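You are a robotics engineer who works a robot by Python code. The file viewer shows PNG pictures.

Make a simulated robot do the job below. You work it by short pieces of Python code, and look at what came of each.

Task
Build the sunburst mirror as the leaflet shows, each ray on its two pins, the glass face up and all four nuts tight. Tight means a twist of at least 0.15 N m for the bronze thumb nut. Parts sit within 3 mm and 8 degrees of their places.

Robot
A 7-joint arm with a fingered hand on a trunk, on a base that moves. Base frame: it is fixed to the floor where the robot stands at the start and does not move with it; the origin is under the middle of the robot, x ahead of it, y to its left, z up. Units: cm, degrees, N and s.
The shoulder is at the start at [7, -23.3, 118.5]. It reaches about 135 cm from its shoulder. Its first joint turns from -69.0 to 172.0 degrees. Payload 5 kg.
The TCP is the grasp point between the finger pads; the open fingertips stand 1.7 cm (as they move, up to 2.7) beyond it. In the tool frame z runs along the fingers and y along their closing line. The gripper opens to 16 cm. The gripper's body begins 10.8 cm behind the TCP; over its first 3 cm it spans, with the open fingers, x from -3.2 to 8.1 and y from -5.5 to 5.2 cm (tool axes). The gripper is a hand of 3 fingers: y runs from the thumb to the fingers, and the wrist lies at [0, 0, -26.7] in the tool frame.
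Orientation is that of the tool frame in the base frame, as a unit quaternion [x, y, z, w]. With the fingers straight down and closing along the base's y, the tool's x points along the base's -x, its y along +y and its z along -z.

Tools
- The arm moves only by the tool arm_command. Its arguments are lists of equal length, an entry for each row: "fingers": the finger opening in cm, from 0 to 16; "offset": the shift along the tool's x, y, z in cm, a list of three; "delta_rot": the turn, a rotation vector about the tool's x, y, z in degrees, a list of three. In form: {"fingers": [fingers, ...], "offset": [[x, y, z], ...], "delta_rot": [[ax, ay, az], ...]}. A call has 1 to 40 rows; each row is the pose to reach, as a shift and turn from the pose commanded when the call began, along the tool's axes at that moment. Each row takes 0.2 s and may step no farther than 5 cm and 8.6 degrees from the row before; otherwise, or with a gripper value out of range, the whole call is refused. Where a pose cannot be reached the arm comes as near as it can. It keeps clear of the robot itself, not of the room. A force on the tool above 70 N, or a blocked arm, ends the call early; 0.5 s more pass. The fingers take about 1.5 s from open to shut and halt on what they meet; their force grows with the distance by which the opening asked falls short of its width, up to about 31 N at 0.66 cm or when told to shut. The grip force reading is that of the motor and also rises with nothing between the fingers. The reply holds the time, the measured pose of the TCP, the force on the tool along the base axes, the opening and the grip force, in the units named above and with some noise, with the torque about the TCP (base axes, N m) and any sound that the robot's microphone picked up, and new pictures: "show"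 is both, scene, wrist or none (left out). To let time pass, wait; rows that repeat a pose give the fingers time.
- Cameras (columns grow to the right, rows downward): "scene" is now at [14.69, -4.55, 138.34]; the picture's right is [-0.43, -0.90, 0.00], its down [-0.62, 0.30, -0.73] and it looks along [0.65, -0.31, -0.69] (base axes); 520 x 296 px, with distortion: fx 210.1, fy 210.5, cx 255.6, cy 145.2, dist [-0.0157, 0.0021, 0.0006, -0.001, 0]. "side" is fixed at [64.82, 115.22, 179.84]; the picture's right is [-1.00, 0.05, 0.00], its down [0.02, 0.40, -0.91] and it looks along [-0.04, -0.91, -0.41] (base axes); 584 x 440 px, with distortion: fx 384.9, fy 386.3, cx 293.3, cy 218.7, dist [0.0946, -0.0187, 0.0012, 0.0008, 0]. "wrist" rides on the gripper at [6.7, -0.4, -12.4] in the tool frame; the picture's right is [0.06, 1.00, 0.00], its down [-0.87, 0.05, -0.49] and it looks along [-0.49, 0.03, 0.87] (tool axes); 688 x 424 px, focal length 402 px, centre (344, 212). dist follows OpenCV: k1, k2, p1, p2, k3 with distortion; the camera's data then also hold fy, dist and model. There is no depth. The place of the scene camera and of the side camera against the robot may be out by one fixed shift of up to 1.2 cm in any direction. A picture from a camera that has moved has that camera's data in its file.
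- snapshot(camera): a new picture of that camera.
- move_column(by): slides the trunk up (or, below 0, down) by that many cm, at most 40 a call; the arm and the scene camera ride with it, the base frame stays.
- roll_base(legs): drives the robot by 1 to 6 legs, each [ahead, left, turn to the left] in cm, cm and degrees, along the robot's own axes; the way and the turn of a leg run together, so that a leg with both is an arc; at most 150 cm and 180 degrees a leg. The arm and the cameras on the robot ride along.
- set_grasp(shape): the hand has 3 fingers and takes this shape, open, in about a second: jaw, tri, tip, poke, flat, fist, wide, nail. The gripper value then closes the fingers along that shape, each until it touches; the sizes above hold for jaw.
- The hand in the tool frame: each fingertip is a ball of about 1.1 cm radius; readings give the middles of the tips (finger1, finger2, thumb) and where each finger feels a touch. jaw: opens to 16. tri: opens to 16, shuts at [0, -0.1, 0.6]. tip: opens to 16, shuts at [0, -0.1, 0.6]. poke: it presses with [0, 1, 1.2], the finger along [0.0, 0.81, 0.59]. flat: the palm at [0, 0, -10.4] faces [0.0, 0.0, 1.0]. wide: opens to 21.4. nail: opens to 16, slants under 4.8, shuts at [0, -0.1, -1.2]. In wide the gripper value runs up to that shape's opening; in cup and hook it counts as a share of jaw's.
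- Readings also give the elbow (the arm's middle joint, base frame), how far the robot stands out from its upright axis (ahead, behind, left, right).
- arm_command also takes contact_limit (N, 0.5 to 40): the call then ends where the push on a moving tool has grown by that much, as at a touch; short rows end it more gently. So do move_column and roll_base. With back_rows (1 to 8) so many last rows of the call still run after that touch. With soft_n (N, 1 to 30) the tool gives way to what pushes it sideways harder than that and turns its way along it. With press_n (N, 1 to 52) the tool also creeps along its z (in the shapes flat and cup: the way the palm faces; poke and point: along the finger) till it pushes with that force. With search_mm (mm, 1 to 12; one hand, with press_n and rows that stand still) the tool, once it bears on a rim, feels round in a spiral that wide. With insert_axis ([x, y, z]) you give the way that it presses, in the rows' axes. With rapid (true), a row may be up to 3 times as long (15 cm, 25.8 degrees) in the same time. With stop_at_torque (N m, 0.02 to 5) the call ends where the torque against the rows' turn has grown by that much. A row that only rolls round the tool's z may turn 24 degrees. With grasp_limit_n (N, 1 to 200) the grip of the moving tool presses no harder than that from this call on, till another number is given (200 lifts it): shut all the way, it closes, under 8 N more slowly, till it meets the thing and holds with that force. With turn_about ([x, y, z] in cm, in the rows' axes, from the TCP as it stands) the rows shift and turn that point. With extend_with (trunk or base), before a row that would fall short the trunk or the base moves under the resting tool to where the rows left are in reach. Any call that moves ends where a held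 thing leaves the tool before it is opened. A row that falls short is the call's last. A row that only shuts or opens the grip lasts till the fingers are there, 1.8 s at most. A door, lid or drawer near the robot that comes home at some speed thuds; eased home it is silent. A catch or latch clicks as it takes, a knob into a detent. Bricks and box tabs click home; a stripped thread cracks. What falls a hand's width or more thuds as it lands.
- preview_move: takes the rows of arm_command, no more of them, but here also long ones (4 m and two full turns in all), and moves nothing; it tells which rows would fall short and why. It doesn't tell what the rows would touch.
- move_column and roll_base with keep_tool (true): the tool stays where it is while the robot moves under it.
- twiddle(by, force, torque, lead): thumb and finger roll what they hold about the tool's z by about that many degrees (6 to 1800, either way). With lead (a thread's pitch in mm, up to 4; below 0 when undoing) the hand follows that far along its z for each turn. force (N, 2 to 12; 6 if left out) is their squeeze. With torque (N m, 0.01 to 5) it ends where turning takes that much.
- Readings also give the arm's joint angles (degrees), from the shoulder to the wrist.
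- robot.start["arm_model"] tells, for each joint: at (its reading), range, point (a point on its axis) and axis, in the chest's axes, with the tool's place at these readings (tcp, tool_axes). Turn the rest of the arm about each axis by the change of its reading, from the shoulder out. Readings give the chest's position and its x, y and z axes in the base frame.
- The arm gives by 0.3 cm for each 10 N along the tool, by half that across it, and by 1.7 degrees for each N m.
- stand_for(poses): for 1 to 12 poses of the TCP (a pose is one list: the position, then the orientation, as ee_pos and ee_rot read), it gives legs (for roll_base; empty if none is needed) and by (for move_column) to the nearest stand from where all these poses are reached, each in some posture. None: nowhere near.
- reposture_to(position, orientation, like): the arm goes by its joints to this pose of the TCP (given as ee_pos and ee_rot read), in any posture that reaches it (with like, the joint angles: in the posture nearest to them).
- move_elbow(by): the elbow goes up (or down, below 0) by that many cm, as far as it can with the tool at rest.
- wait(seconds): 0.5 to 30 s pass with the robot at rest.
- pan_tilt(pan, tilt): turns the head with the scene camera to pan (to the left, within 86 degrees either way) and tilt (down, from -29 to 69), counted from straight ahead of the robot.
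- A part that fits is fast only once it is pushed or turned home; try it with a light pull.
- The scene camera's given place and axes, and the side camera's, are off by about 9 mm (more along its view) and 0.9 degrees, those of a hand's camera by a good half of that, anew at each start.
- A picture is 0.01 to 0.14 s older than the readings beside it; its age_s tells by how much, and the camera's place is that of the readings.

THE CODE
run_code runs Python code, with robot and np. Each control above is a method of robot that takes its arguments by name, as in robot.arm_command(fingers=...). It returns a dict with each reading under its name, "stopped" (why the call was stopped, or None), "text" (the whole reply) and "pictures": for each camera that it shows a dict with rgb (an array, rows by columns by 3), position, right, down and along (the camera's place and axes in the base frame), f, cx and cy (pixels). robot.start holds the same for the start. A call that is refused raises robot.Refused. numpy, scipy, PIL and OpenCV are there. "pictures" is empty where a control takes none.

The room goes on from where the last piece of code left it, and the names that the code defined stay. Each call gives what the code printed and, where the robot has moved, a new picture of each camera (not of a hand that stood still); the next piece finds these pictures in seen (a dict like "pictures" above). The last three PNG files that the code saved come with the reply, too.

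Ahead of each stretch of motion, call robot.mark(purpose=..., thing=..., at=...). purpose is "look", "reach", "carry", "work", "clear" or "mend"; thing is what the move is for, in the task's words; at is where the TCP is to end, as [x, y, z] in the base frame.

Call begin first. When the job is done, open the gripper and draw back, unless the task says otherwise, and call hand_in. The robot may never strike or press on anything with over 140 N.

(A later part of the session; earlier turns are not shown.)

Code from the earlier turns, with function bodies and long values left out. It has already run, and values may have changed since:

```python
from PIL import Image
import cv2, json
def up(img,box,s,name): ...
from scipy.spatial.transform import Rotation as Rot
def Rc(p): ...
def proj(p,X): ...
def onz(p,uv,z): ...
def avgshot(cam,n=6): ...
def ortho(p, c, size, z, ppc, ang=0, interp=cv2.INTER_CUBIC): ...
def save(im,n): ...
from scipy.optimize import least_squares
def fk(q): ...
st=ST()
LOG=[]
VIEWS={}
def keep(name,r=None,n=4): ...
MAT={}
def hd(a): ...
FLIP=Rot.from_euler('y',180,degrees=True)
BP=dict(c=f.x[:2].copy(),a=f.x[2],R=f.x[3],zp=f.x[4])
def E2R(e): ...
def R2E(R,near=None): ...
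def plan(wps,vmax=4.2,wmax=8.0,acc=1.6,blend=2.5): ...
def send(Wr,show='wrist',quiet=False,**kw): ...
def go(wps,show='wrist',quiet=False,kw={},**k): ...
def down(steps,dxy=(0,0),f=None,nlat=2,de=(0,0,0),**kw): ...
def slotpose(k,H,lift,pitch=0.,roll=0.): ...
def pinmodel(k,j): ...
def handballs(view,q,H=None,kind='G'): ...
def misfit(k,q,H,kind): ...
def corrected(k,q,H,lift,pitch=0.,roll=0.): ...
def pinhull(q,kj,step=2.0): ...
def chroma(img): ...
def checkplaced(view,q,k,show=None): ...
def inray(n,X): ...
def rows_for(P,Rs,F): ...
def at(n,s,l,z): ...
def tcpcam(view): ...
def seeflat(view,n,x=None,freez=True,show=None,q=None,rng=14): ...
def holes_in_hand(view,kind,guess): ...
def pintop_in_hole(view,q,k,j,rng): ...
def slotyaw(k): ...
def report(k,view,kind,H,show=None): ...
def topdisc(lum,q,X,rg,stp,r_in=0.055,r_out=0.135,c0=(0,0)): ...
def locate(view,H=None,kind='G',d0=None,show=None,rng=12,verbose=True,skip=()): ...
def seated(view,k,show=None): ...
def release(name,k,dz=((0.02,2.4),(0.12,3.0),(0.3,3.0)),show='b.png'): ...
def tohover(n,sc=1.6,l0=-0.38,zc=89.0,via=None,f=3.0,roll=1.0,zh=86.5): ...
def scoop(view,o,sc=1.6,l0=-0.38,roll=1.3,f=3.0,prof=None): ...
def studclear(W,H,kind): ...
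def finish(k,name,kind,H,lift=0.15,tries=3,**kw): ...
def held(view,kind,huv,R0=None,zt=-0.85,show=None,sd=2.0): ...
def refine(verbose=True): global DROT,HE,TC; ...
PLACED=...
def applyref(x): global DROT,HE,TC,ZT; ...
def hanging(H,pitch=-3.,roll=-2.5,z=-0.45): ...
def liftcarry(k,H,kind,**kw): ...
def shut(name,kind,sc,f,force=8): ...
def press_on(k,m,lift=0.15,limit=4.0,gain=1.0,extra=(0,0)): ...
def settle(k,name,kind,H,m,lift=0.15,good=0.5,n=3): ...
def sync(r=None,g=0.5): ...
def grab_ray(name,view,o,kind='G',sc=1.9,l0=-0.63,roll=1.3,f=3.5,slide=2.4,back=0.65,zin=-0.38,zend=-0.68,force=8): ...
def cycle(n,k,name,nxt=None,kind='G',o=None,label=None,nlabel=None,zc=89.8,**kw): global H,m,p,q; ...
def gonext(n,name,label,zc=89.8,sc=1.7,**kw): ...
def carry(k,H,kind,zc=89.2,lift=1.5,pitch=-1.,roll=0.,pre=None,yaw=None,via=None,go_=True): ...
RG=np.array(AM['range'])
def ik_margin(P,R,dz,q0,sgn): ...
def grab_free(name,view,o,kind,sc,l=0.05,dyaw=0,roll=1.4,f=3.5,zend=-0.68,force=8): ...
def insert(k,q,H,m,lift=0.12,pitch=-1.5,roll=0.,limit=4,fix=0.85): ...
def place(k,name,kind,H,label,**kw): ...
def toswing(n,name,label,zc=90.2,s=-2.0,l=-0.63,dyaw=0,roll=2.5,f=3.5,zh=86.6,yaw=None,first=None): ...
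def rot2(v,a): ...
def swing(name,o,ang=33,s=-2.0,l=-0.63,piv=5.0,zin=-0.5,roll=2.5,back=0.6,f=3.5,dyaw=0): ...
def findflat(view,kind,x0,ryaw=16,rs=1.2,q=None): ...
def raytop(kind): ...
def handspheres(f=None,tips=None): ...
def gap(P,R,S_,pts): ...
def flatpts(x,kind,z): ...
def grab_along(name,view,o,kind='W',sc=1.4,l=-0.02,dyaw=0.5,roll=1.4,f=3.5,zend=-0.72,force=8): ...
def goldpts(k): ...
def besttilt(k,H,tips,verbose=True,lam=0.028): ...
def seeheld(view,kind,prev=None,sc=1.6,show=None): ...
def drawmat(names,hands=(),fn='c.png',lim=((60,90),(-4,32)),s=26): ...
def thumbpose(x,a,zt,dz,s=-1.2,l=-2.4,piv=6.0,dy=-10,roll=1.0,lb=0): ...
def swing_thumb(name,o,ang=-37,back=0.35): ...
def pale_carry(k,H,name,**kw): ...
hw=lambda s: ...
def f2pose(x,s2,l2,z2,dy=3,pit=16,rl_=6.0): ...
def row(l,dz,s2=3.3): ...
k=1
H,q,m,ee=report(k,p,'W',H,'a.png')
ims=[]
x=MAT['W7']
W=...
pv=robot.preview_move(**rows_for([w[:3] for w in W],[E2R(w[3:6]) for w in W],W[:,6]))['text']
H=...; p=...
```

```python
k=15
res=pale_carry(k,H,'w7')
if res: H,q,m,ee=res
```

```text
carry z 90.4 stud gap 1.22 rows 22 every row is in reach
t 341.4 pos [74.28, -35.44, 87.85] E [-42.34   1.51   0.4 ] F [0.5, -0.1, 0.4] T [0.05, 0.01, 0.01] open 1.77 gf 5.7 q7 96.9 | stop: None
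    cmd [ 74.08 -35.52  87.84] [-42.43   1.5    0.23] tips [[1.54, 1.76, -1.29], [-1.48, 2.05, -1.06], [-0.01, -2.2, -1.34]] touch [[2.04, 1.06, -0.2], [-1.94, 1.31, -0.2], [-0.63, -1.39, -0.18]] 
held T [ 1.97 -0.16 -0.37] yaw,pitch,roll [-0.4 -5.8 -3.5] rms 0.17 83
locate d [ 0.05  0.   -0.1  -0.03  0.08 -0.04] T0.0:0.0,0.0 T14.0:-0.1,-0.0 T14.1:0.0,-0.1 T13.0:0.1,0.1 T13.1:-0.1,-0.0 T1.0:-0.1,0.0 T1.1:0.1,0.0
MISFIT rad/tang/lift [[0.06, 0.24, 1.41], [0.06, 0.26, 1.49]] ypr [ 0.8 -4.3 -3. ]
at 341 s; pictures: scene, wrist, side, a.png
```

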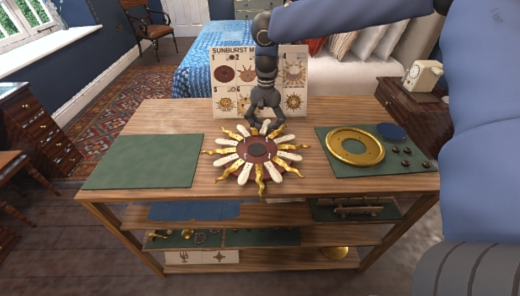

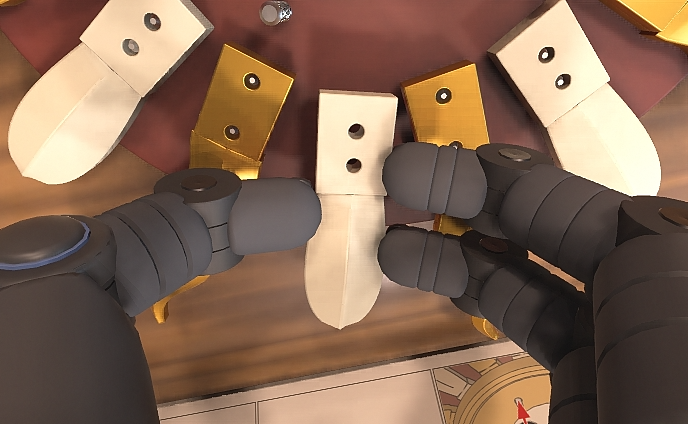

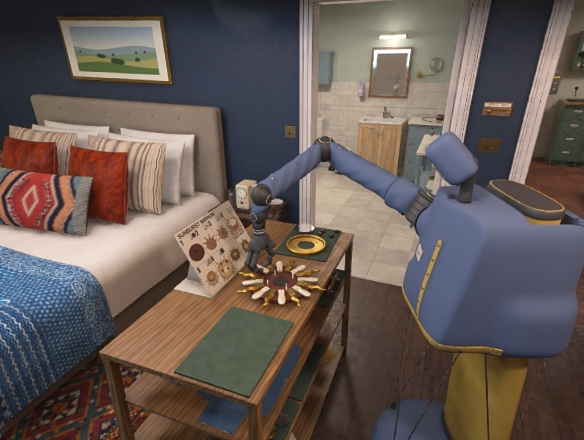

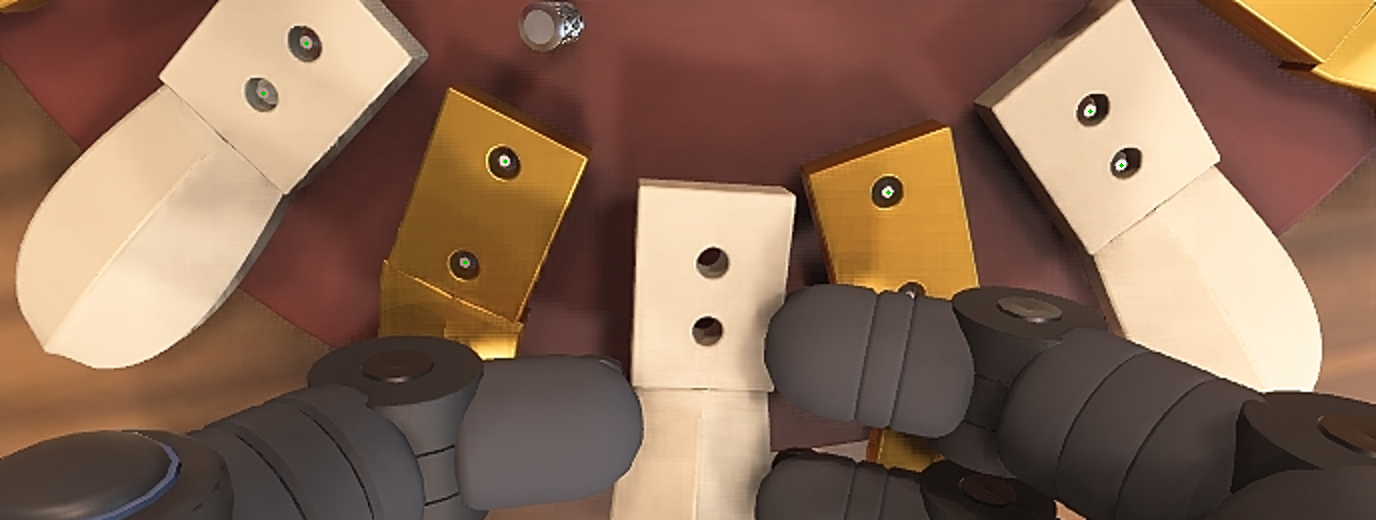

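```python
r=insert(k,q,H,m,lift=0.3,pitch=-4.2,roll=-3.0,limit=4.5)
p=keep('w7_down'); H,q,m,ee=report(k,p,'W',H,'a.png')
```

```text
t 343.6 pos [73.93, -35.53, 86.7] E [-42.92   1.66   0.46] F [1.0, 1.5, 2.2] T [0.07, 0.05, -0.02] open 1.79 gf 7.9 q7 97.2 | stop: None
    cmd [ 73.84 -35.68  86.68] [-43.25   1.56   0.27] tips [[1.54, 1.96, -1.24], [-1.52, 1.88, -1.16], [-0.01, -2.2, -1.34]] touch [[1.66, 1.18, -0.27], [-2.05, 1.13, -0.33], [-0.69, -1.36, -0.26]] 
held T [ 1.93 -0.09 -0.35] yaw,pitch,roll [-1.9 -6.1 -2.4] rms 0.14 83
  tracked T [ 1.93 -0.09 -0.36] [-1.9 -6.1 -2.4] rms 0.14 83
locate d [-0.    0.06 -0.06  0.02 -0.04 -0.05] T0.0:-0.0,-0.1 T14.0:0.1,-0.1 T14.1:0.1,-0.1 T13.0:-0.1,-0.0 T13.1:-0.1,0.2 T1.0:0.0,0.0 T1.1:-0.0,0.1
MISFIT rad/tang/lift [[0.03, -0.0, 0.24], [0.03, -0.03, 0.32]] ypr [-1.2 -4.4 -2.1]
at 344 s; pictures: scene, wrist, side, a.png
```

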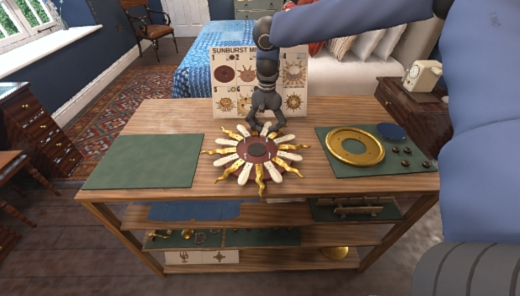

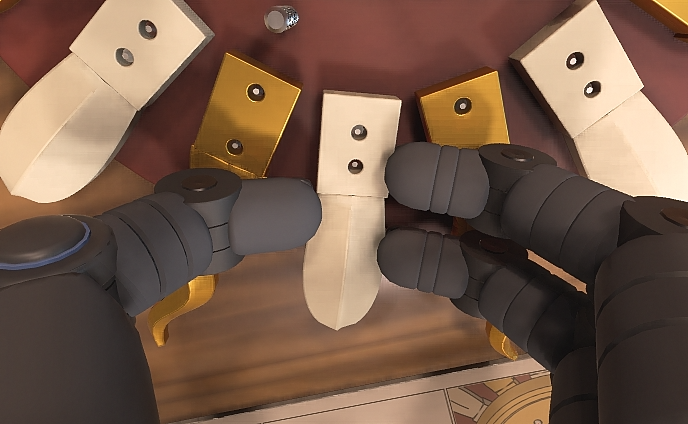

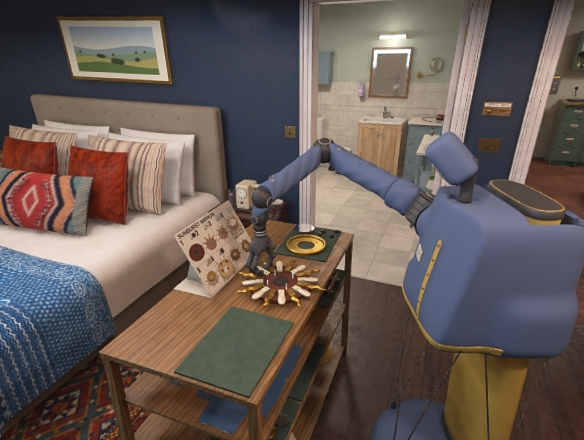

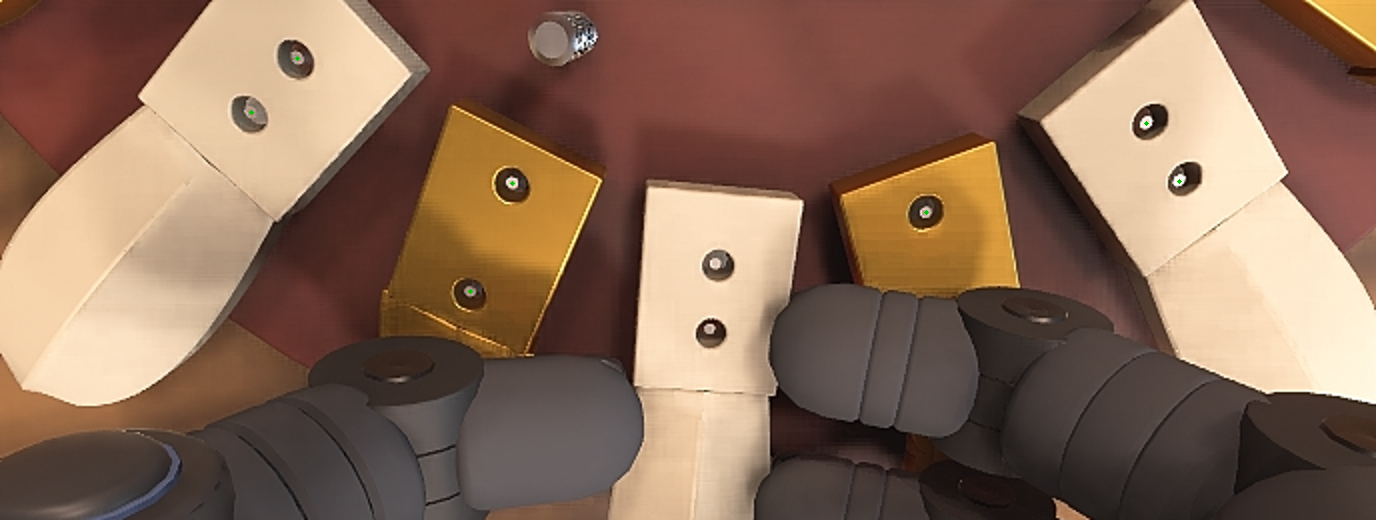

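```python
robot.mark(purpose='clear',thing='pale ray',at=[*map(float,st.p[:2]),87.2])
o=release('w7_rel',15,dz=((0.08,2.3),(0.28,2.8),(0.55,3.0)),show=None)
print({k:round(v.get('lift',0),2) for k,v in sorted(PLACED.items())})
sc2=avgshot('scene',12); sd2=avgshot('side',12)
up(sc2['rgb'],(305,110,445,190),8,'a.png'); up(sd2['rgb'],(265,215,355,270),12,'b.png')
print(VIEWS['leaflet']['rgb'].shape); save(VIEWS['leaflet']['rgb'],'c.png')
```

```text
t 345.0 pos [73.99, -35.59, 87.05] E [-42.92   1.55   0.5 ] F [0.2, 0.6, 0.2] T [0.01, -0.02, -0.01] open 2.98 gf 0.0 q7 97.2 | stop: None
    cmd [ 73.84 -35.68  87.23] [-43.25   1.56   0.27] tips [[1.54, 2.59, -1.2], [-1.56, 2.46, -1.21], [0.07, -2.82, -1.3]] touch None 
locate d [-0.02  0.07 -0.01 -0.03  0.02  0.09] T0.0:0.0,-0.1 T14.0:0.1,0.0 T14.1:0.1,-0.1 T13.0:-0.1,-0.0 T13.1:-0.1,0.1 T1.0:0.0,-0.0 T1.1:-0.0,0.1
slot 15 radial -0.02 tang -0.02 lift 0.11 ypr [-1.8 -0.4  0.7] rms 0.2 98
{0: 0, 1: np.float64(0.11), 2: np.float64(0.06), 3: np.float64(0.13), 4: np.float64(0.09), 5: np.float64(0.1), 6: np.float64(0.08), 7: np.float64(0.12), 8: np.float64(0.04), 9: np.float64(0.1), 10: np.float64(0.07), 11: np.float64(0.12), 12: np.float64(0.04), 13: np.float64(0.12), 14: np.float64(0.05), 15: np.float64(0.11)}
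(424, 688, 3)
at 345 s; pictures: scene, wrist, side, a.png, b.png, c.png
```

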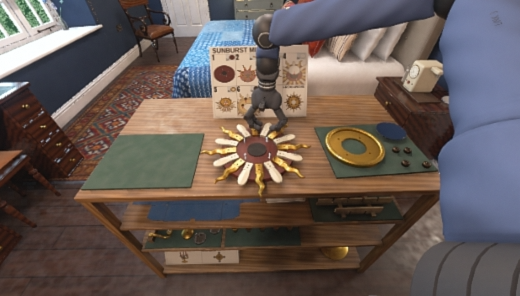

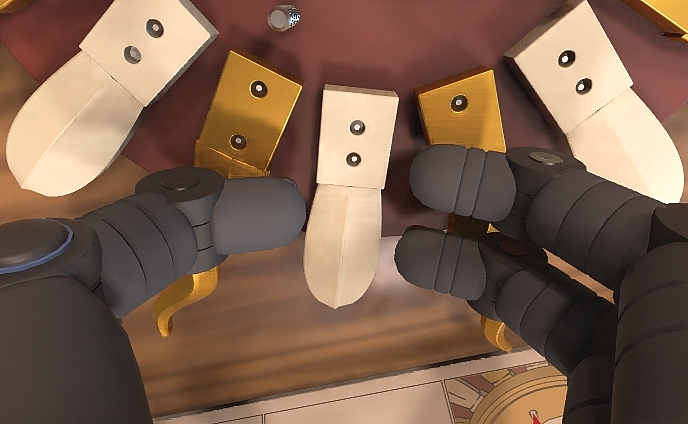

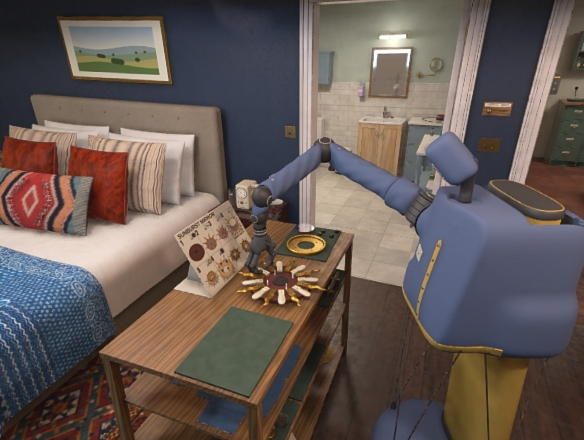

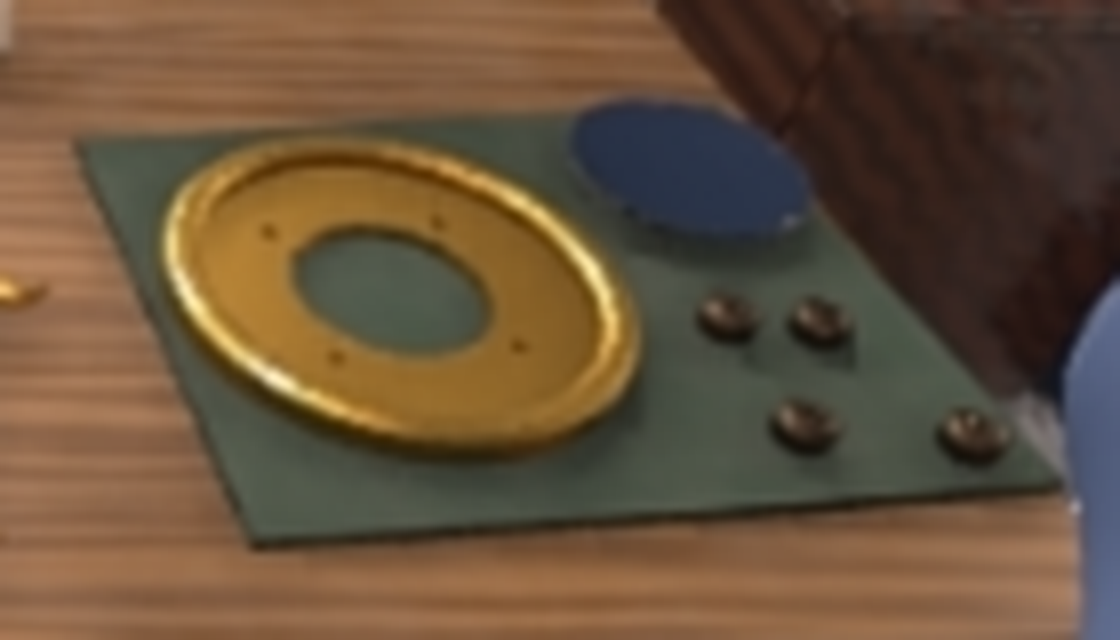

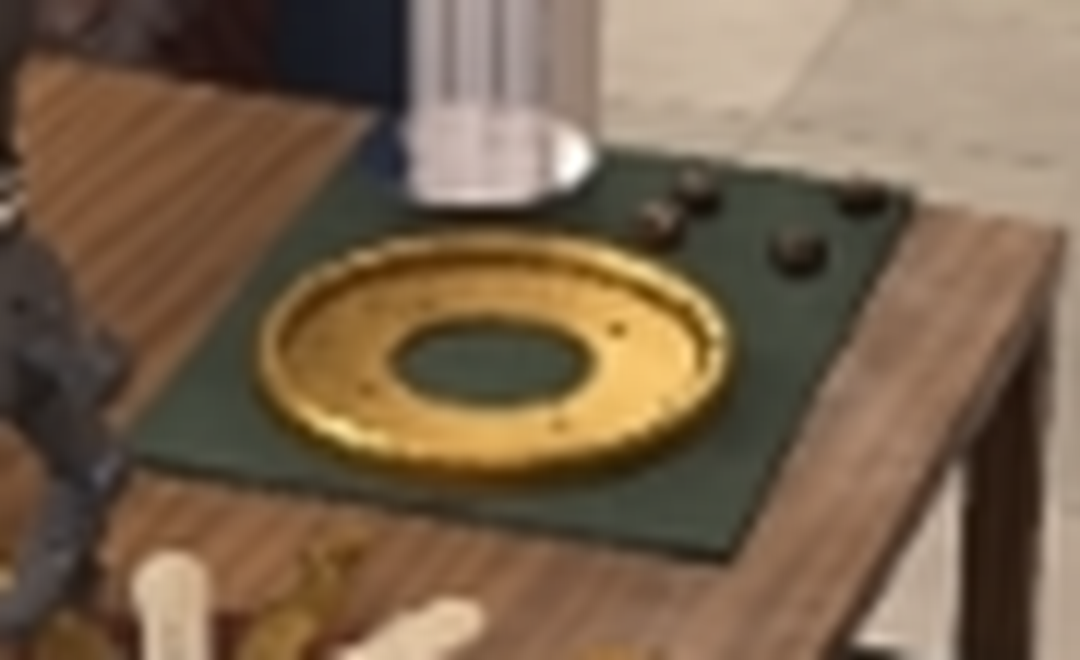

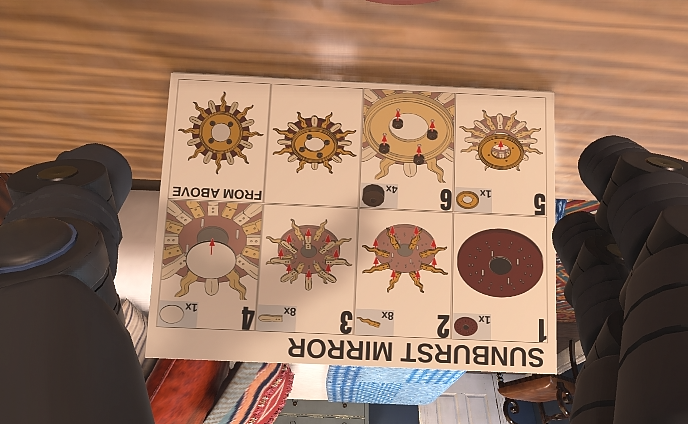

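```python
lf=VIEWS['leaflet']['rgb'][::-1,::-1]
up(lf,(120,80,540,350),3.2,'c.png')
def overlay(p,box,s,name,pts):
    x0,y0,x1,y1=box; im=np.array(Image.fromarray(p['rgb'][y0:y1,x0:x1]).resize((int((x1-x0)*s),int((y1-y0)*s)),Image.LANCZOS))
    for u in proj(p,pts): cv2.circle(im,(int((u[0]+0.5-x0)*s),int((u[1]+0.5-y0)*s)),2,(0,255,0),-1)
    save(im,name)
KP=np.array([np.r_[BP['c']+BP['R']*hd(BP['a']+22.5*k),86.83] for k in range(16)]+[np.r_[BP['c']+16.6*hd(BP['a']+22.5*k),86.6] for k in range(1,16,2)]+[np.r_[BP['c']+3.5*hd(a),86.47] for a in range(0,360,30)])
overlay(sc2,(195,115,320,205),9,'a.png',KP); overlay(sd2,(235,255,325,312),12,'b.png',KP)
```

```text
at 345 s; pictures: c.png, a.png, b.png
```

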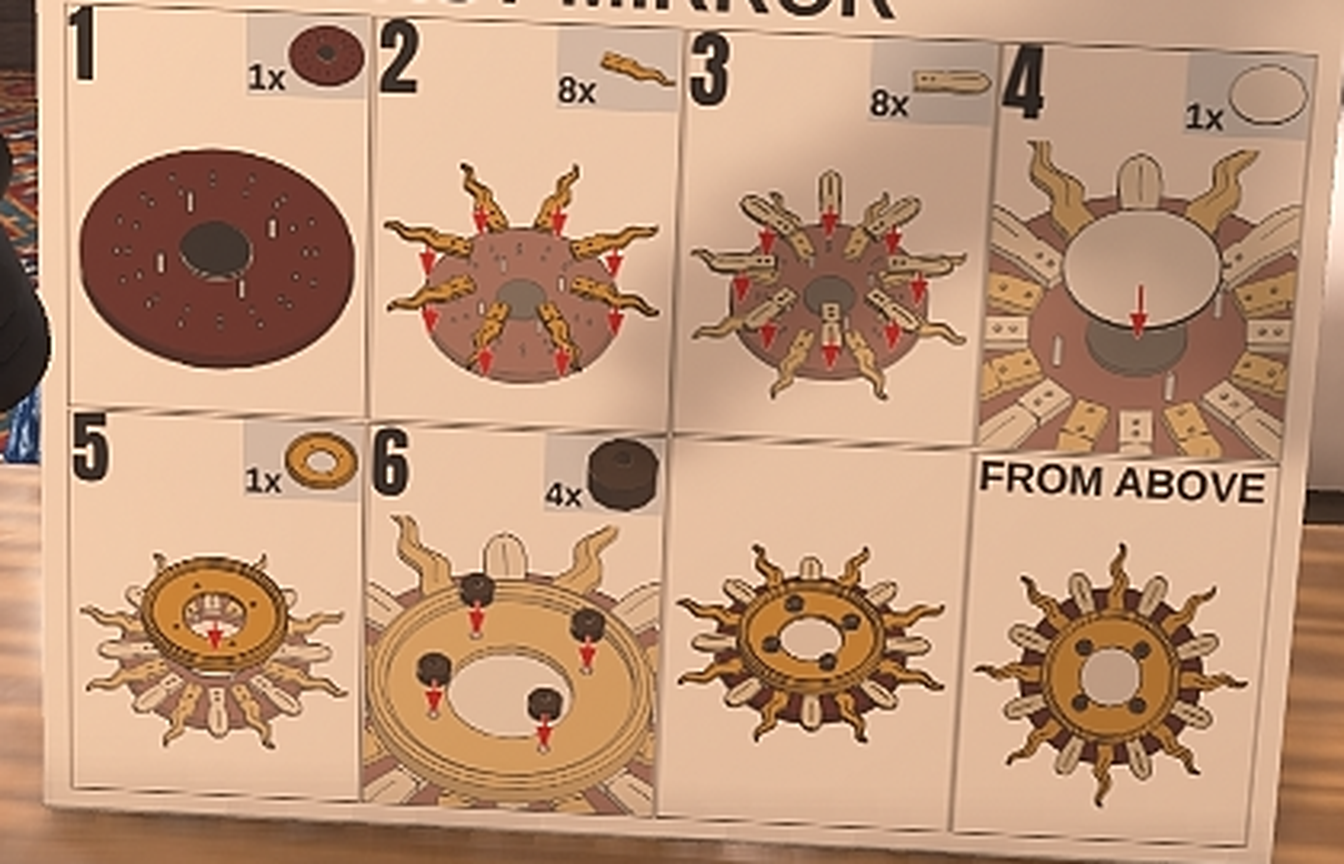

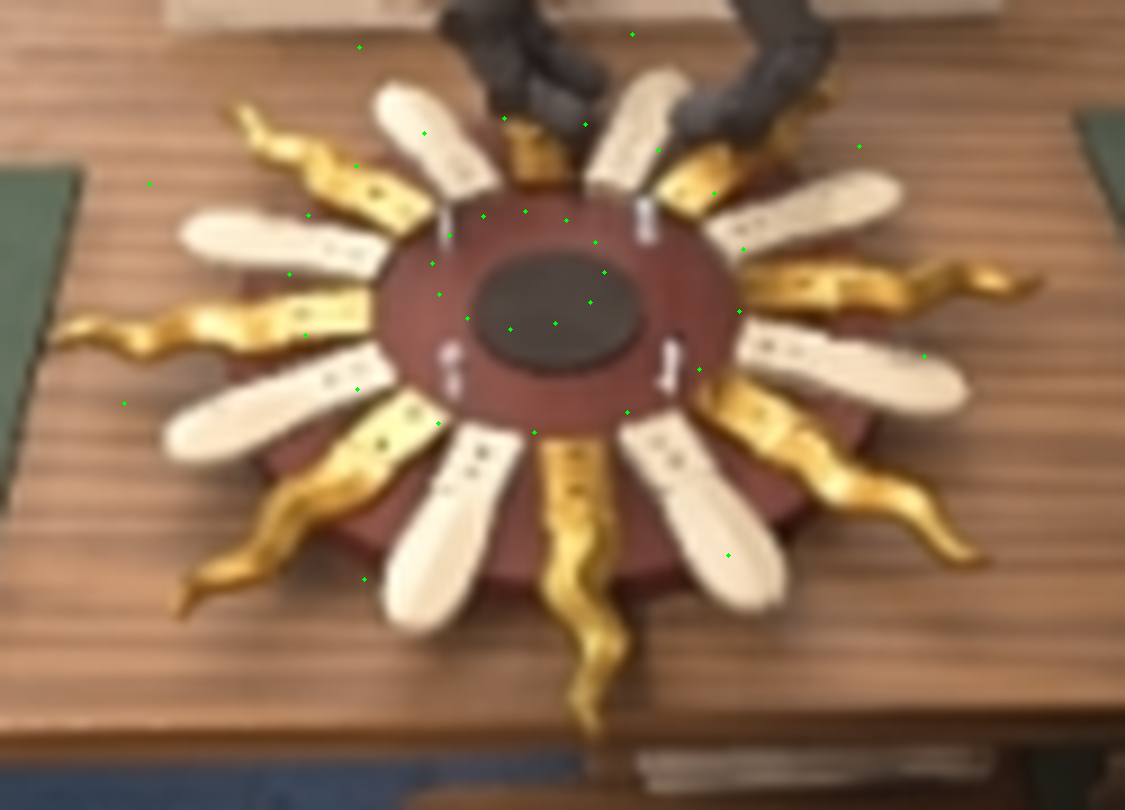

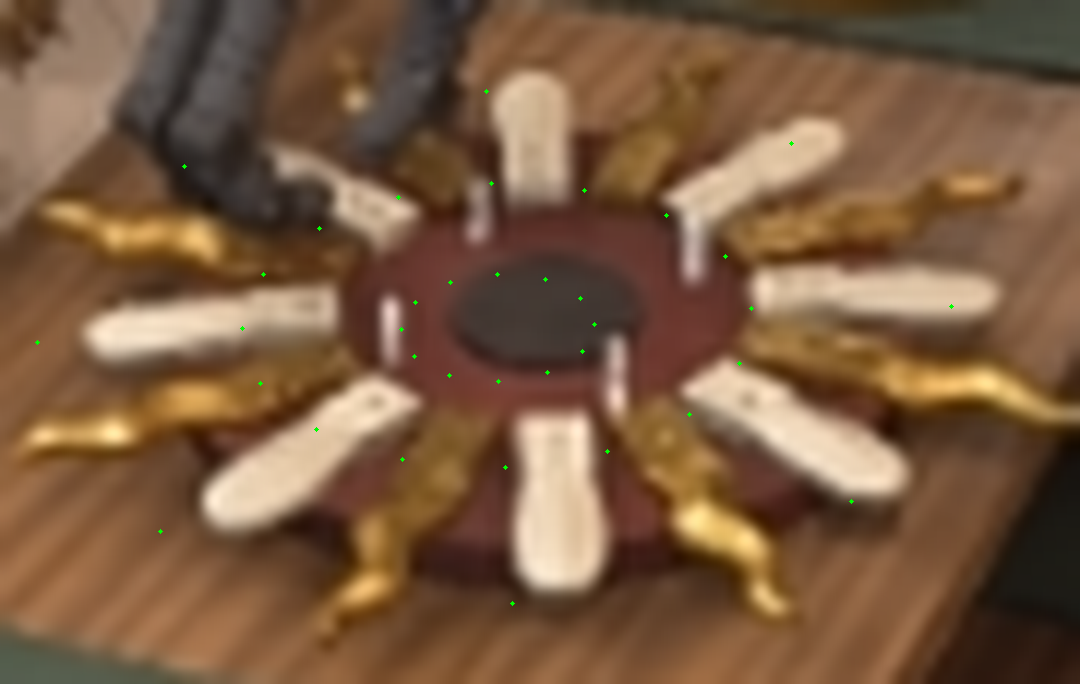

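```python
def px(box,s,L): return np.array(L,float)/s+np.array(box[:2])-0.5
def adj(p,d):
    q=dict(p); Rm=Rot.from_rotvec(np.radians(d[:3])).as_matrix(); M=Rc(p)@Rm.T; q['right'],q['down'],q['along']=M; q['position']=np.array(p['position'])+d[3:6]; return q
tipw=lambda k:np.r_[BP['c']+16.62*hd(BP['a']+22.5*k),86.5]
Ks=np.array([np.r_[BP['c'],86.47]]+[tipw(k) for k in range(1,16,2)]); Us=px((195,115),9,[(557,308),(383,87),(180,235),(170,452),(408,632),(765,606),(967,394),(899,184),(672,70)])
Kd_=np.array([np.r_[BP['c'],86.47]]+[tipw(k) for k in range(1,14,2)]); Ud=px((235,255),12,[(547,308),(85,341),(212,522),(561,592),(902,484),(999,294),(838,124),(530,71)])
Hs_=px((305,110),8,[(268,232),(437,222),(519,346),(335,357)]); Hd_=px((265,215),12,[(368,388),(433,302),(618,329),(559,425)])
Cs=px((305,110),8,[(76,142),(252,544),(1062,484)]); Cd=px((265,215),12,[(115,457),(732,556),(916,190)])
Ns=px((305,110),8,[(727,316),(821,321),(805,426),(974,436)]); Nd=px((265,215),12,[(660,226),(697,191),(797,254),(862,195)])
def rholes(c,a,z,r=6.05): return np.array([[*(c+r*hd(a-90*i)),z] for i in range(4)])
def res(x):
    a=adj(sc2,x[:6]); b=adj(sd2,x[6:12]); Hh=rholes(x[12:14],x[14],x[15]); C=np.c_[x[16:22].reshape(3,2),[84.72]*3]; N=np.c_[x[22:30].reshape(4,2),[x[30]]*4]
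    return np.r_[(proj(a,Ks)-Us).ravel()/0.5,(proj(b,Kd_)-Ud).ravel()/0.5,(proj(a,Hh)-Hs_).ravel()/0.25,(proj(b,Hh)-Hd_).ravel()/0.3,(proj(a,C)-Cs).ravel()/0.4,(proj(b,C)-Cd).ravel()/0.6,(proj(a,N)-Ns).ravel()/0.4,(proj(b,N)-Nd).ravel()/0.4,x[:3]/0.7,x[3:6]/0.9,x[6:9]/0.7,x[9:12]/0.9]
x0=np.r_[np.zeros(12),50,-62.7,20,85,onz(sc2,Cs,84.7)[:,:2].ravel(),onz(sc2,Ns,85.5)[:,:2].ravel(),85.5]
f=least_squares(res,x0,loss='soft_l1'); X_=f.x; print(X_.round(2),np.abs(f.fun).max(),np.std(f.fun))
SC=adj(sc2,X_[:6]); SD=adj(sd2,X_[6:12]); DSC=X_[:6]; DSD=X_[6:12]
Gs=px((305,110),8,[(570,145),(585,112),(640,98),(720,110),(780,145),(811,195),(790,228),(740,238),(660,226),(600,190)]); Gd=px((265,215),12,[(598,155),(575,122),(500,106),(410,120),(410,196),(490,206),(570,189)])
def res2(y):
    a=onz(SC,Gs,y[2]); b=onz(SD,Gd,y[2]); return np.r_[np.linalg.norm(a[:,:2]-y[:2],axis=1)-y[3],np.linalg.norm(b[:,:2]-y[:2],axis=1)-y[3]]
g=least_squares(res2,[48,-85,86,5.2]); print('glass',g.x.round(2),g.fun.round(2))
RING=dict(c=X_[12:14],a=X_[14],z=X_[15]); NUT=X_[22:30].reshape(4,2); GL=g.x
pts=[np.r_[RING['c']+r_*hd(a),z_] for a in range(0,360,15) for r_,z_ in ((4.3,X_[15]),(10.5,X_[15]+0.6))]+[np.r_[GL[:2]+GL[3]*hd(a),GL[2]] for a in range(0,360,20)]
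overlay(SC,(305,110,445,190),8,'a.png',pts); overlay(SD,(265,215,355,270),12,'b.png',pts)
```

```text
[  0.42  -0.8    0.     1.24   0.34   0.39   0.29  -0.59   0.16   0.36  -0.36   0.15  52.06 -61.62  23.21  85.71  68.4  -56.16  43.62 -46.32  30.82 -79.26
  43.63 -74.11  41.5  -77.69  37.54 -71.25  33.87 -77.17  85.67] 1.9981001789003017 0.5935702921509343
glass [ 51.38 -80.45  86.61   5.53] [-0.06  0.02  0.12  0.42  0.16 -0.05 -0.11 -0.15  0.12 -0.06 -0.01  0.18 -0.16 -0.55  0.04  0.04  0.06]
at 345 s; pictures: a.png, b.png
```

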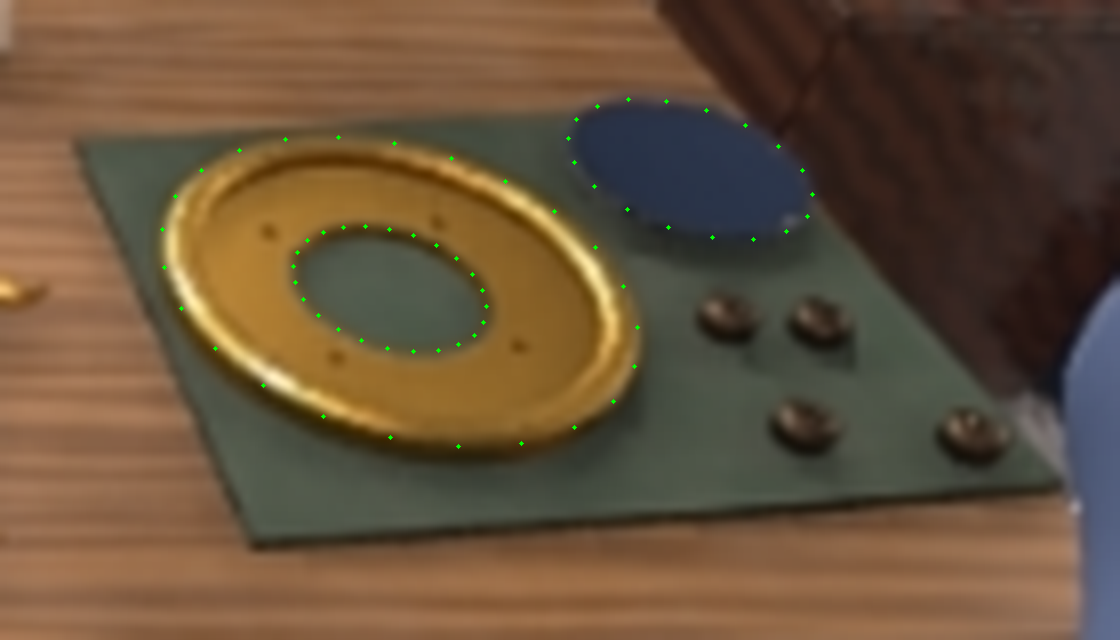

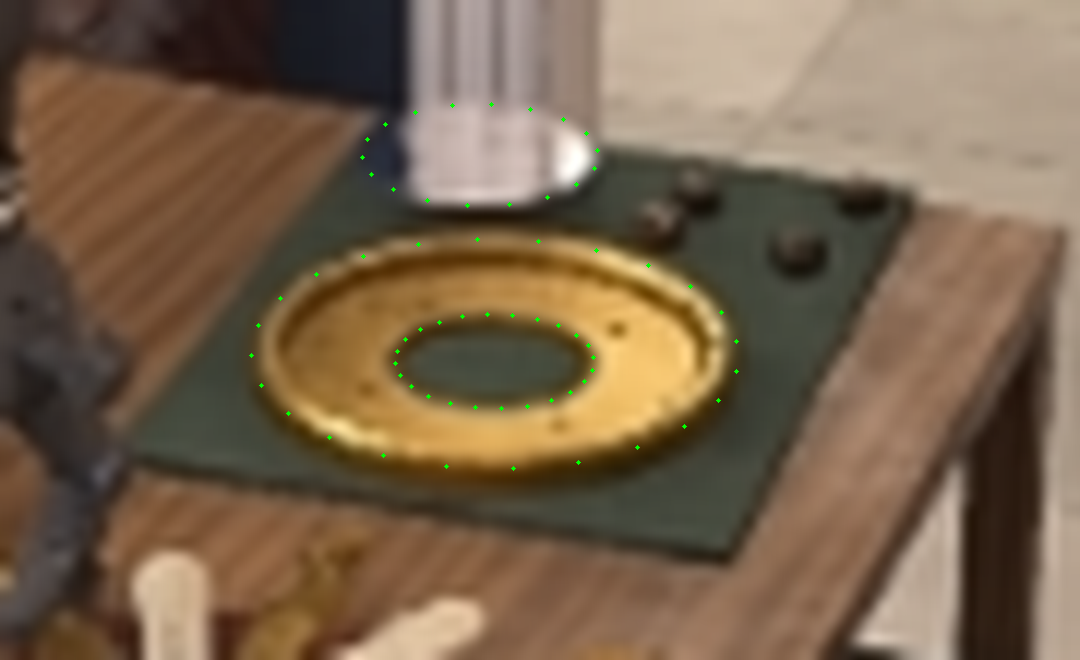

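```python
robot.mark(purpose='reach',thing='glass',at=[51.4,-80.45,87.0])
sync()
W=plan([(*st.p[:2],91.0,*st.e,3.4),(66,-52,93.0,-45,0,0,8),(52.2,-78.8,93.0,-48,0,0,13.2),(51.4,-80.45,90.6,-48,0,0,13.2)],acc=1.5,blend=2.0,wmax=8.4)
pv=robot.preview_move(**rows_for([w[:3] for w in W],[E2R(w[3:6]) for w in W],W[:,6]))['text']; print(pv[:200]); print(W.round(1))
if 'every row' in pv:
    r=send(W); p=keep('gl_a'); up(p['rgb'],(0,0,688,424),2,'a.png')
```

```text
would fall short: row 10, 11, 12, 13, 14, 15, 16 (row 10: joint 3, 5 at its end (1 is at the shoulder); short by 2.0 cm and 0.0 degrees; another posture of the arm reaches the last pose; with extend_w
[[ 74.  -35.6  87.8 -43.1   1.6   0.4   3.1]
 [ 73.9 -35.7  90.  -43.1   1.5   0.4   3.3]
 [ 72.6 -38.5  91.4 -43.4   1.3   0.3   4.2]
 [ 70.8 -42.2  91.8 -43.9   0.9   0.2   5.3]
 [ 69.  -45.9  92.3 -44.3   0.6   0.1   6.3]
 [ 67.2 -49.6  92.7 -44.7   0.2   0.1   7.3]
 [ 65.3 -53.3  93.  -45.1   0.    0.    8.3]
 [ 63.4 -57.   93.  -45.6   0.    0.    9. ]
 [ 61.5 -60.7  93.  -46.    0.    0.    9.7]
 [ 59.6 -64.4  93.  -46.4   0.    0.   10.4]
 [ 57.7 -68.1  93.  -46.8   0.    0.   11.1]
 [ 55.8 -71.7  93.  -47.2   0.    0.   11.8]
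 [ 53.9 -75.4  93.  -47.6   0.    0.   12.5]
 [ 52.3 -78.6  92.6 -47.9   0.    0.   13.1]
 [ 51.6 -80.1  91.2 -48.    0.    0.   13.2]
 [ 51.4 -80.4  90.6 -48.    0.    0.   13.2]]
at 345 s; pictures: scene, wrist, side
```

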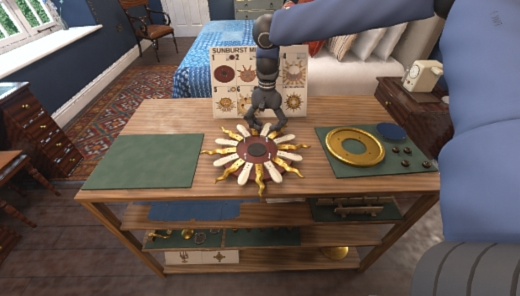

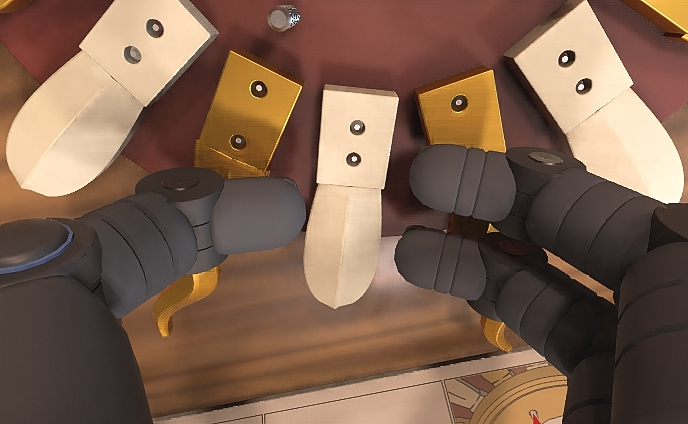

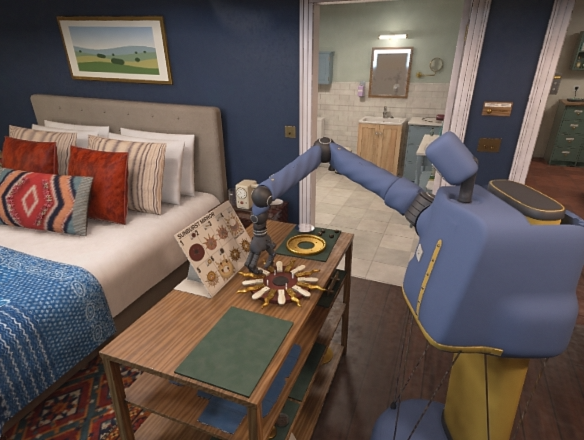

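```python
def postures(P,E,dz=0,base=(0,0,0),seeds=60,seed=0):
    ch=np.array(st.last['chest position'])+[base[0],base[1],dz]; Ax=Rot.from_euler('z',base[2],degrees=True).as_matrix()@np.array(st.last['chest axes']).T
    Pc=Ax.T@(np.array(P)-ch); Rcx=Ax.T@E2R(E).as_matrix(); rng=np.random.default_rng(seed); lo=np.array([r_[0] for r_ in RG]); hi=np.array([r_[1] for r_ in RG]); out=[]
    def con(q):
        T=fk(q); return np.r_[T[:3,3]-Pc,np.degrees(Rot.from_matrix(T[:3,:3]@Rcx.T).as_rotvec())*0.5]
    for s in range(seeds):
        f=least_squares(con,rng.uniform(lo,hi),bounds=(lo,hi),max_nfev=40)
        if np.abs(f.fun).max()<0.05: out.append(f.x)
    return np.array(out)
import time; t0=time.time()
for nm,P,E in (('glass',[51.4,-80.45,87],[-48,0,0]),):
    Q=postures(P,E,seeds=40); Q=Q[np.argsort(Q[:,0])]; print(nm); print(Q.round(0))
print(time.time()-t0)
poses=[[*P,*E2R(E).as_quat()] for P,E in (([51.4,-80.45,87],[-48,0,0]),([52,-61.6,86],[-21,0,0]),([34,-77,85.5],[-21,0,0]),([65.8,-28,87],[-21,0,0]))]
print(robot.stand_for(poses=[[float(v) for v in p_] for p_ in poses]))
```

```text
glass
[[-28. 143. -39. 104.  -7.  30.  83.]
 [-17. 130. -29. 103. -33.  27.  71.]
 [ -9. 120. -23. 102. -51.  23.  64.]
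 [ 13.  98. -18.  98. -84.   7.  54.]
 [ 98.  12.  93.  98.  84.   7. 118.]
 [ 99.  12.  94.  98.  83.   8. 118.]
 [103.  12.  97.  99.  78.  11. 117.]
 [108.  13. 102. 100.  71.  14. 115.]
 [137.  25. 128. 104.  23.  29.  96.]]
6.960282802581787
{'stopped': None, 'text': 'legs: []\nby: 0.0', 'legs': [], 'by': 0.0, 'pictures': {}}
at 345 s; pictures: scene, wrist, side
```

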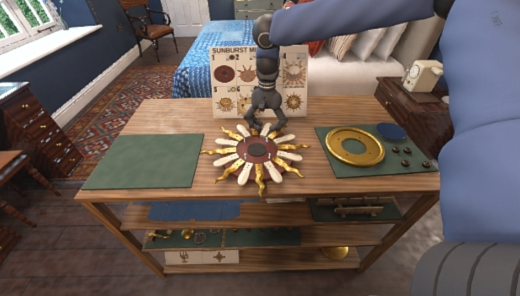

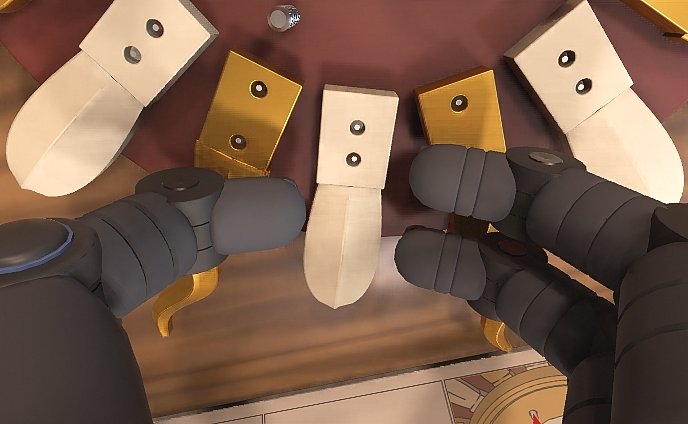

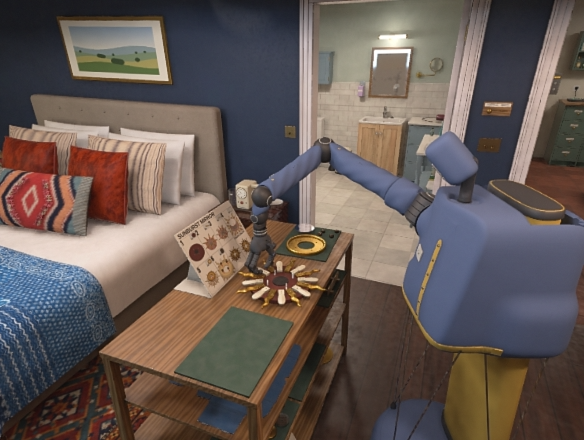

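```python
def best_q(P,E,turn=0,dz=0,shift=(0,0),q0=None):
    Rz=Rot.from_euler('z',turn,degrees=True).as_matrix(); ch=Rz@np.array([0.5,-0.6,119.44+dz])+[shift[0],shift[1],0]; Ax=Rz
    Pc=Ax.T@(np.array(P)-ch); Rcx=Ax.T@E2R(E).as_matrix(); lo=np.array([r_[0] for r_ in RG]); hi=np.array([r_[1] for r_ in RG]); q0=np.array([116.8,48.7,-124.4,106.1,-71.6,14.0,60-(E[0]-turn)]) if q0 is None else q0
    def rs(q):
        T=fk(q); m=np.minimum(q-lo,hi-q)[:6]; return np.r_[(T[:3,3]-Pc)*10,np.degrees(Rot.from_matrix(T[:3,:3]@Rcx.T).as_rotvec())*10,np.clip(25-m,0,None)*0.1]
    f=least_squares(rs,q0,max_nfev=60); return f.x.round(0).astype(int).tolist(),int(np.minimum(f.x-lo,hi-f.x)[:6].min())
T_=[('glass',[51.4,-80.45,87]),('ring',[52,-61.6,86]),('nut',[33.9,-77.2,85.5]),('nut2',[41.5,-77.7,85.5]),('mirror',[65.8,-28,87]),('studL',[63.3,-22.5,88])]
for turn,dz,sh in ((-25,0,(0,0)),(-35,0,(0,0)),(-45,0,(0,0)),(-35,8,(0,0)),(-22,0,(-8,-22)),(-22,0,(-5,-28))):
    print(turn,dz,sh)
    for n,P in T_: print('   ',n,*best_q(P,[-21,0,0],turn,dz,sh))
```

```text
-25 0 (0, 0)
    glass [117, 51, -130, 89, -72, 17, 31] 12
    ring [118, 46, -128, 108, -68, 13, 54] 16
    nut [123, 70, -130, 110, -78, 7, 33] 5
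    nut2 [120, 62, -130, 103, -74, 11, 34] 9
    mirror [116, 14, -122, 105, -59, 18, 85] 24
    studL [119, 10, -122, 109, -56, 19, 93] 25
-35 0 (0, 0)
    glass [113, 36, -129, 83, -68, 22, 30] 16
    ring [115, 32, -126, 102, -64, 16, 53] 20
    nut [118, 54, -129, 106, -71, 12, 34] 13
    nut2 [116, 47, -129, 98, -69, 15, 34] 15
    mirror [115, 2, -120, 98, -58, 21, 82] 25
    studL [116, 0, -116, 103, -59, 20, 88] 23
-45 0 (0, 0)
    glass [110, 22, -128, 75, -66, 26, 28] 18
    ring [113, 19, -125, 96, -62, 20, 51] 22
    nut [115, 40, -128, 100, -66, 15, 33] 17
    nut2 [113, 32, -127, 92, -65, 19, 33] 18
    mirror [113, -8, -115, 91, -61, 22, 76] 14
    studL [114, -10, -112, 96, -62, 21, 82] 13
-35 8 (0, 0)
    glass [106, 37, -127, 81, -65, 17, 30] 18
    ring [107, 32, -125, 100, -63, 10, 52] 21
    nut [110, 55, -127, 104, -67, 6, 33] 16
    nut2 [108, 47, -126, 96, -66, 10, 33] 18
    mirror [108, 2, -120, 97, -59, 14, 80] 24
    studL [108, 0, -117, 101, -60, 13, 86] 22
-22 0 (-8, -22)
    glass [117, 42, -128, 103, -67, 16, 56] 16
    ring [116, 30, -125, 112, -62, 14, 78] 21
    nut [121, 56, -129, 126, -70, 7, 64] 13
    nut2 [119, 50, -128, 117, -68, 10, 62] 15
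    mirror [113, -4, -117, 91, -61, 23, 94] 18
    studL [114, -7, -115, 92, -61, 23, 99] 15
-22 0 (-5, -28)
    glass [118, 41, -128, 111, -66, 14, 64] 18
    ring [117, 27, -124, 118, -61, 12, 86] 23
    nut [122, 54, -129, 134, -69, 5, 73] 10
    nut2 [120, 48, -128, 125, -67, 8, 71] 17
    mirror [113, -8, -114, 92, -61, 22, 100] 15
    studL [114, -11, -112, 93, -62, 22, 104] 11
at 345 s; pictures: none, as the robot has not moved
```

```python
print(onz(SD,[[370,281],[430,290],[480,300],[560,232]],0).round(0))
pts=[[87*np.cos(np.radians(a)),87*np.sin(np.radians(a)),z] for a in range(-110,-50,5) for z in (0,135)]+[[30*np.cos(np.radians(a)),30*np.sin(np.radians(a)),0] for a in range(0,360,15)]
overlay(SD,(200,80,584,440),2.6,'a.png',pts)
```

```text
[[  -9. -155.    0.]
 [ -53. -140.    0.]
 [ -85. -126.    0.]
 [-217. -235.    0.]]
at 345 s; pictures: a.png
```

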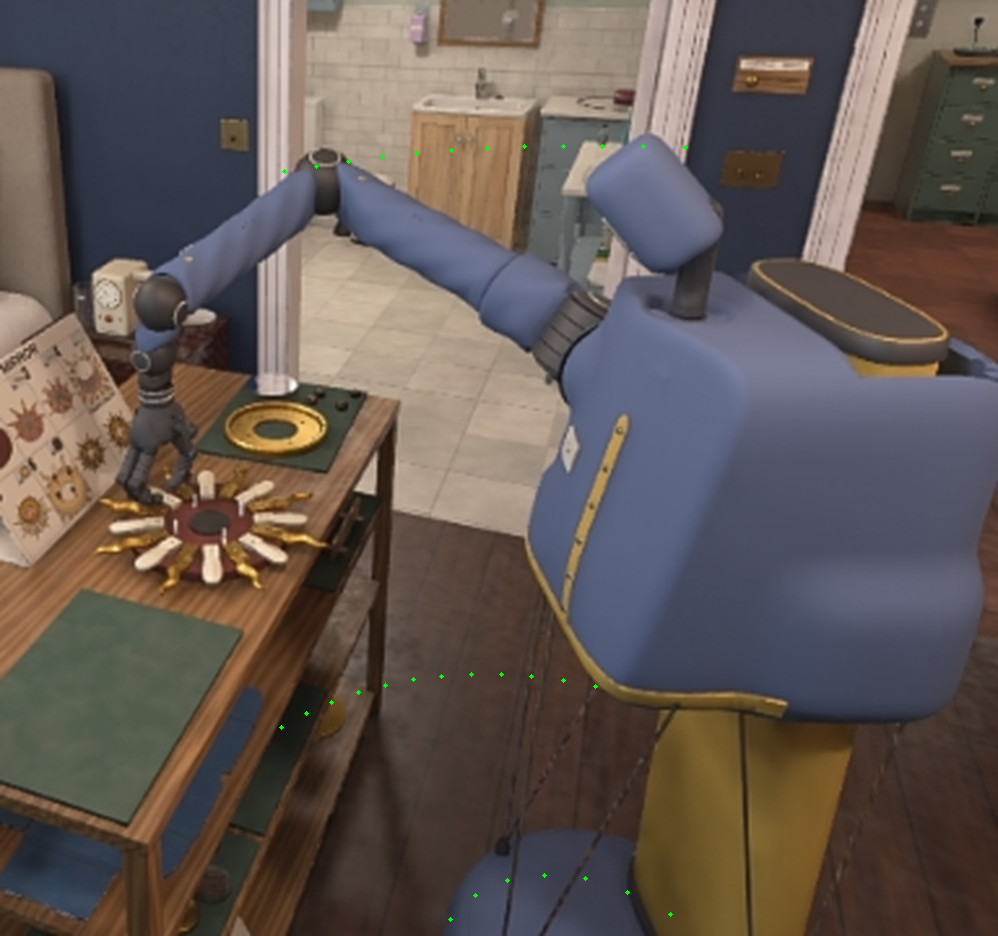

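```python
robot.mark(purpose='reach',thing='glass',at=[51.4,-80.45,87.0])
sync()
r=go([(*st.p[:2],90.0,*st.e,3.4),(st.p[0]-0.3,st.p[1]-0.5,94.0,st.e[0]+9,0,0,6.5)],acc=1.8,blend=1.5,show=None)
r=robot.roll_base(legs=[[0,0,-35]]); print(r['text']); st.last=r; LOG.append(r)
st.p=np.array(r['ee_pos']); st.R=Rot.from_quat(r['ee_rot']); st.e=R2E(st.R,st.e[0]-35); print(st.p,st.e)
```

```text
t 346.5 pos [73.76, -36.15, 93.88] E [-34.19   0.14   0.08] F [-0.2, 0.1, 0.3] T [-0.03, -0.03, 0.0] open 6.15 gf 0.1 q7 88.2 | stop: None
    cmd [ 73.69 -36.09  94.  ] [-34.   0.   0.] tips [[1.51, 4.37, 0.12], [-1.52, 4.31, 0.11], [0.06, -4.56, 0.14]] touch None 
t: 348.6
ee_pos: [40.03, -71.86, 93.85]
ee_rot: [0.566, 0.824, 0.001, 0.0]
ft_force: [0.3, -0.2, 0.3]
wrist_torque: [0.03, 0.03, 0.01]
opening: 6.51
grasp_force: 0.0
shape: nail
fingertips: [[1.51, 4.37, 0.12], [-1.52, 4.31, 0.11], [0.0, -4.4, 0.01]]
joint angles: [122.3, 48.5, -123.8, 106.7, -75.9, 17.2, 88.3]
elbow: [-2.05, -75.91, 138.78]
trunk travel left (down, up): [-58.5, 35.5]
robot x, y, heading: [0.44, -0.04, -34.7]
stands out: [81.2, 28.0, 28.0, 73.9]
chest position: [0.17, -0.69, 119.43]
chest axes: [[0.821, -0.5709, -0.0044], [0.5709, 0.821, 0.0045], [0.001, -0.0062, 1.0]]
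head pan, tilt: [-25.6, 43.2]
[ 40.03 -71.86  93.85] [-68.97    0.065   0.094]
at 349 s; pictures: scene, wrist, side
```

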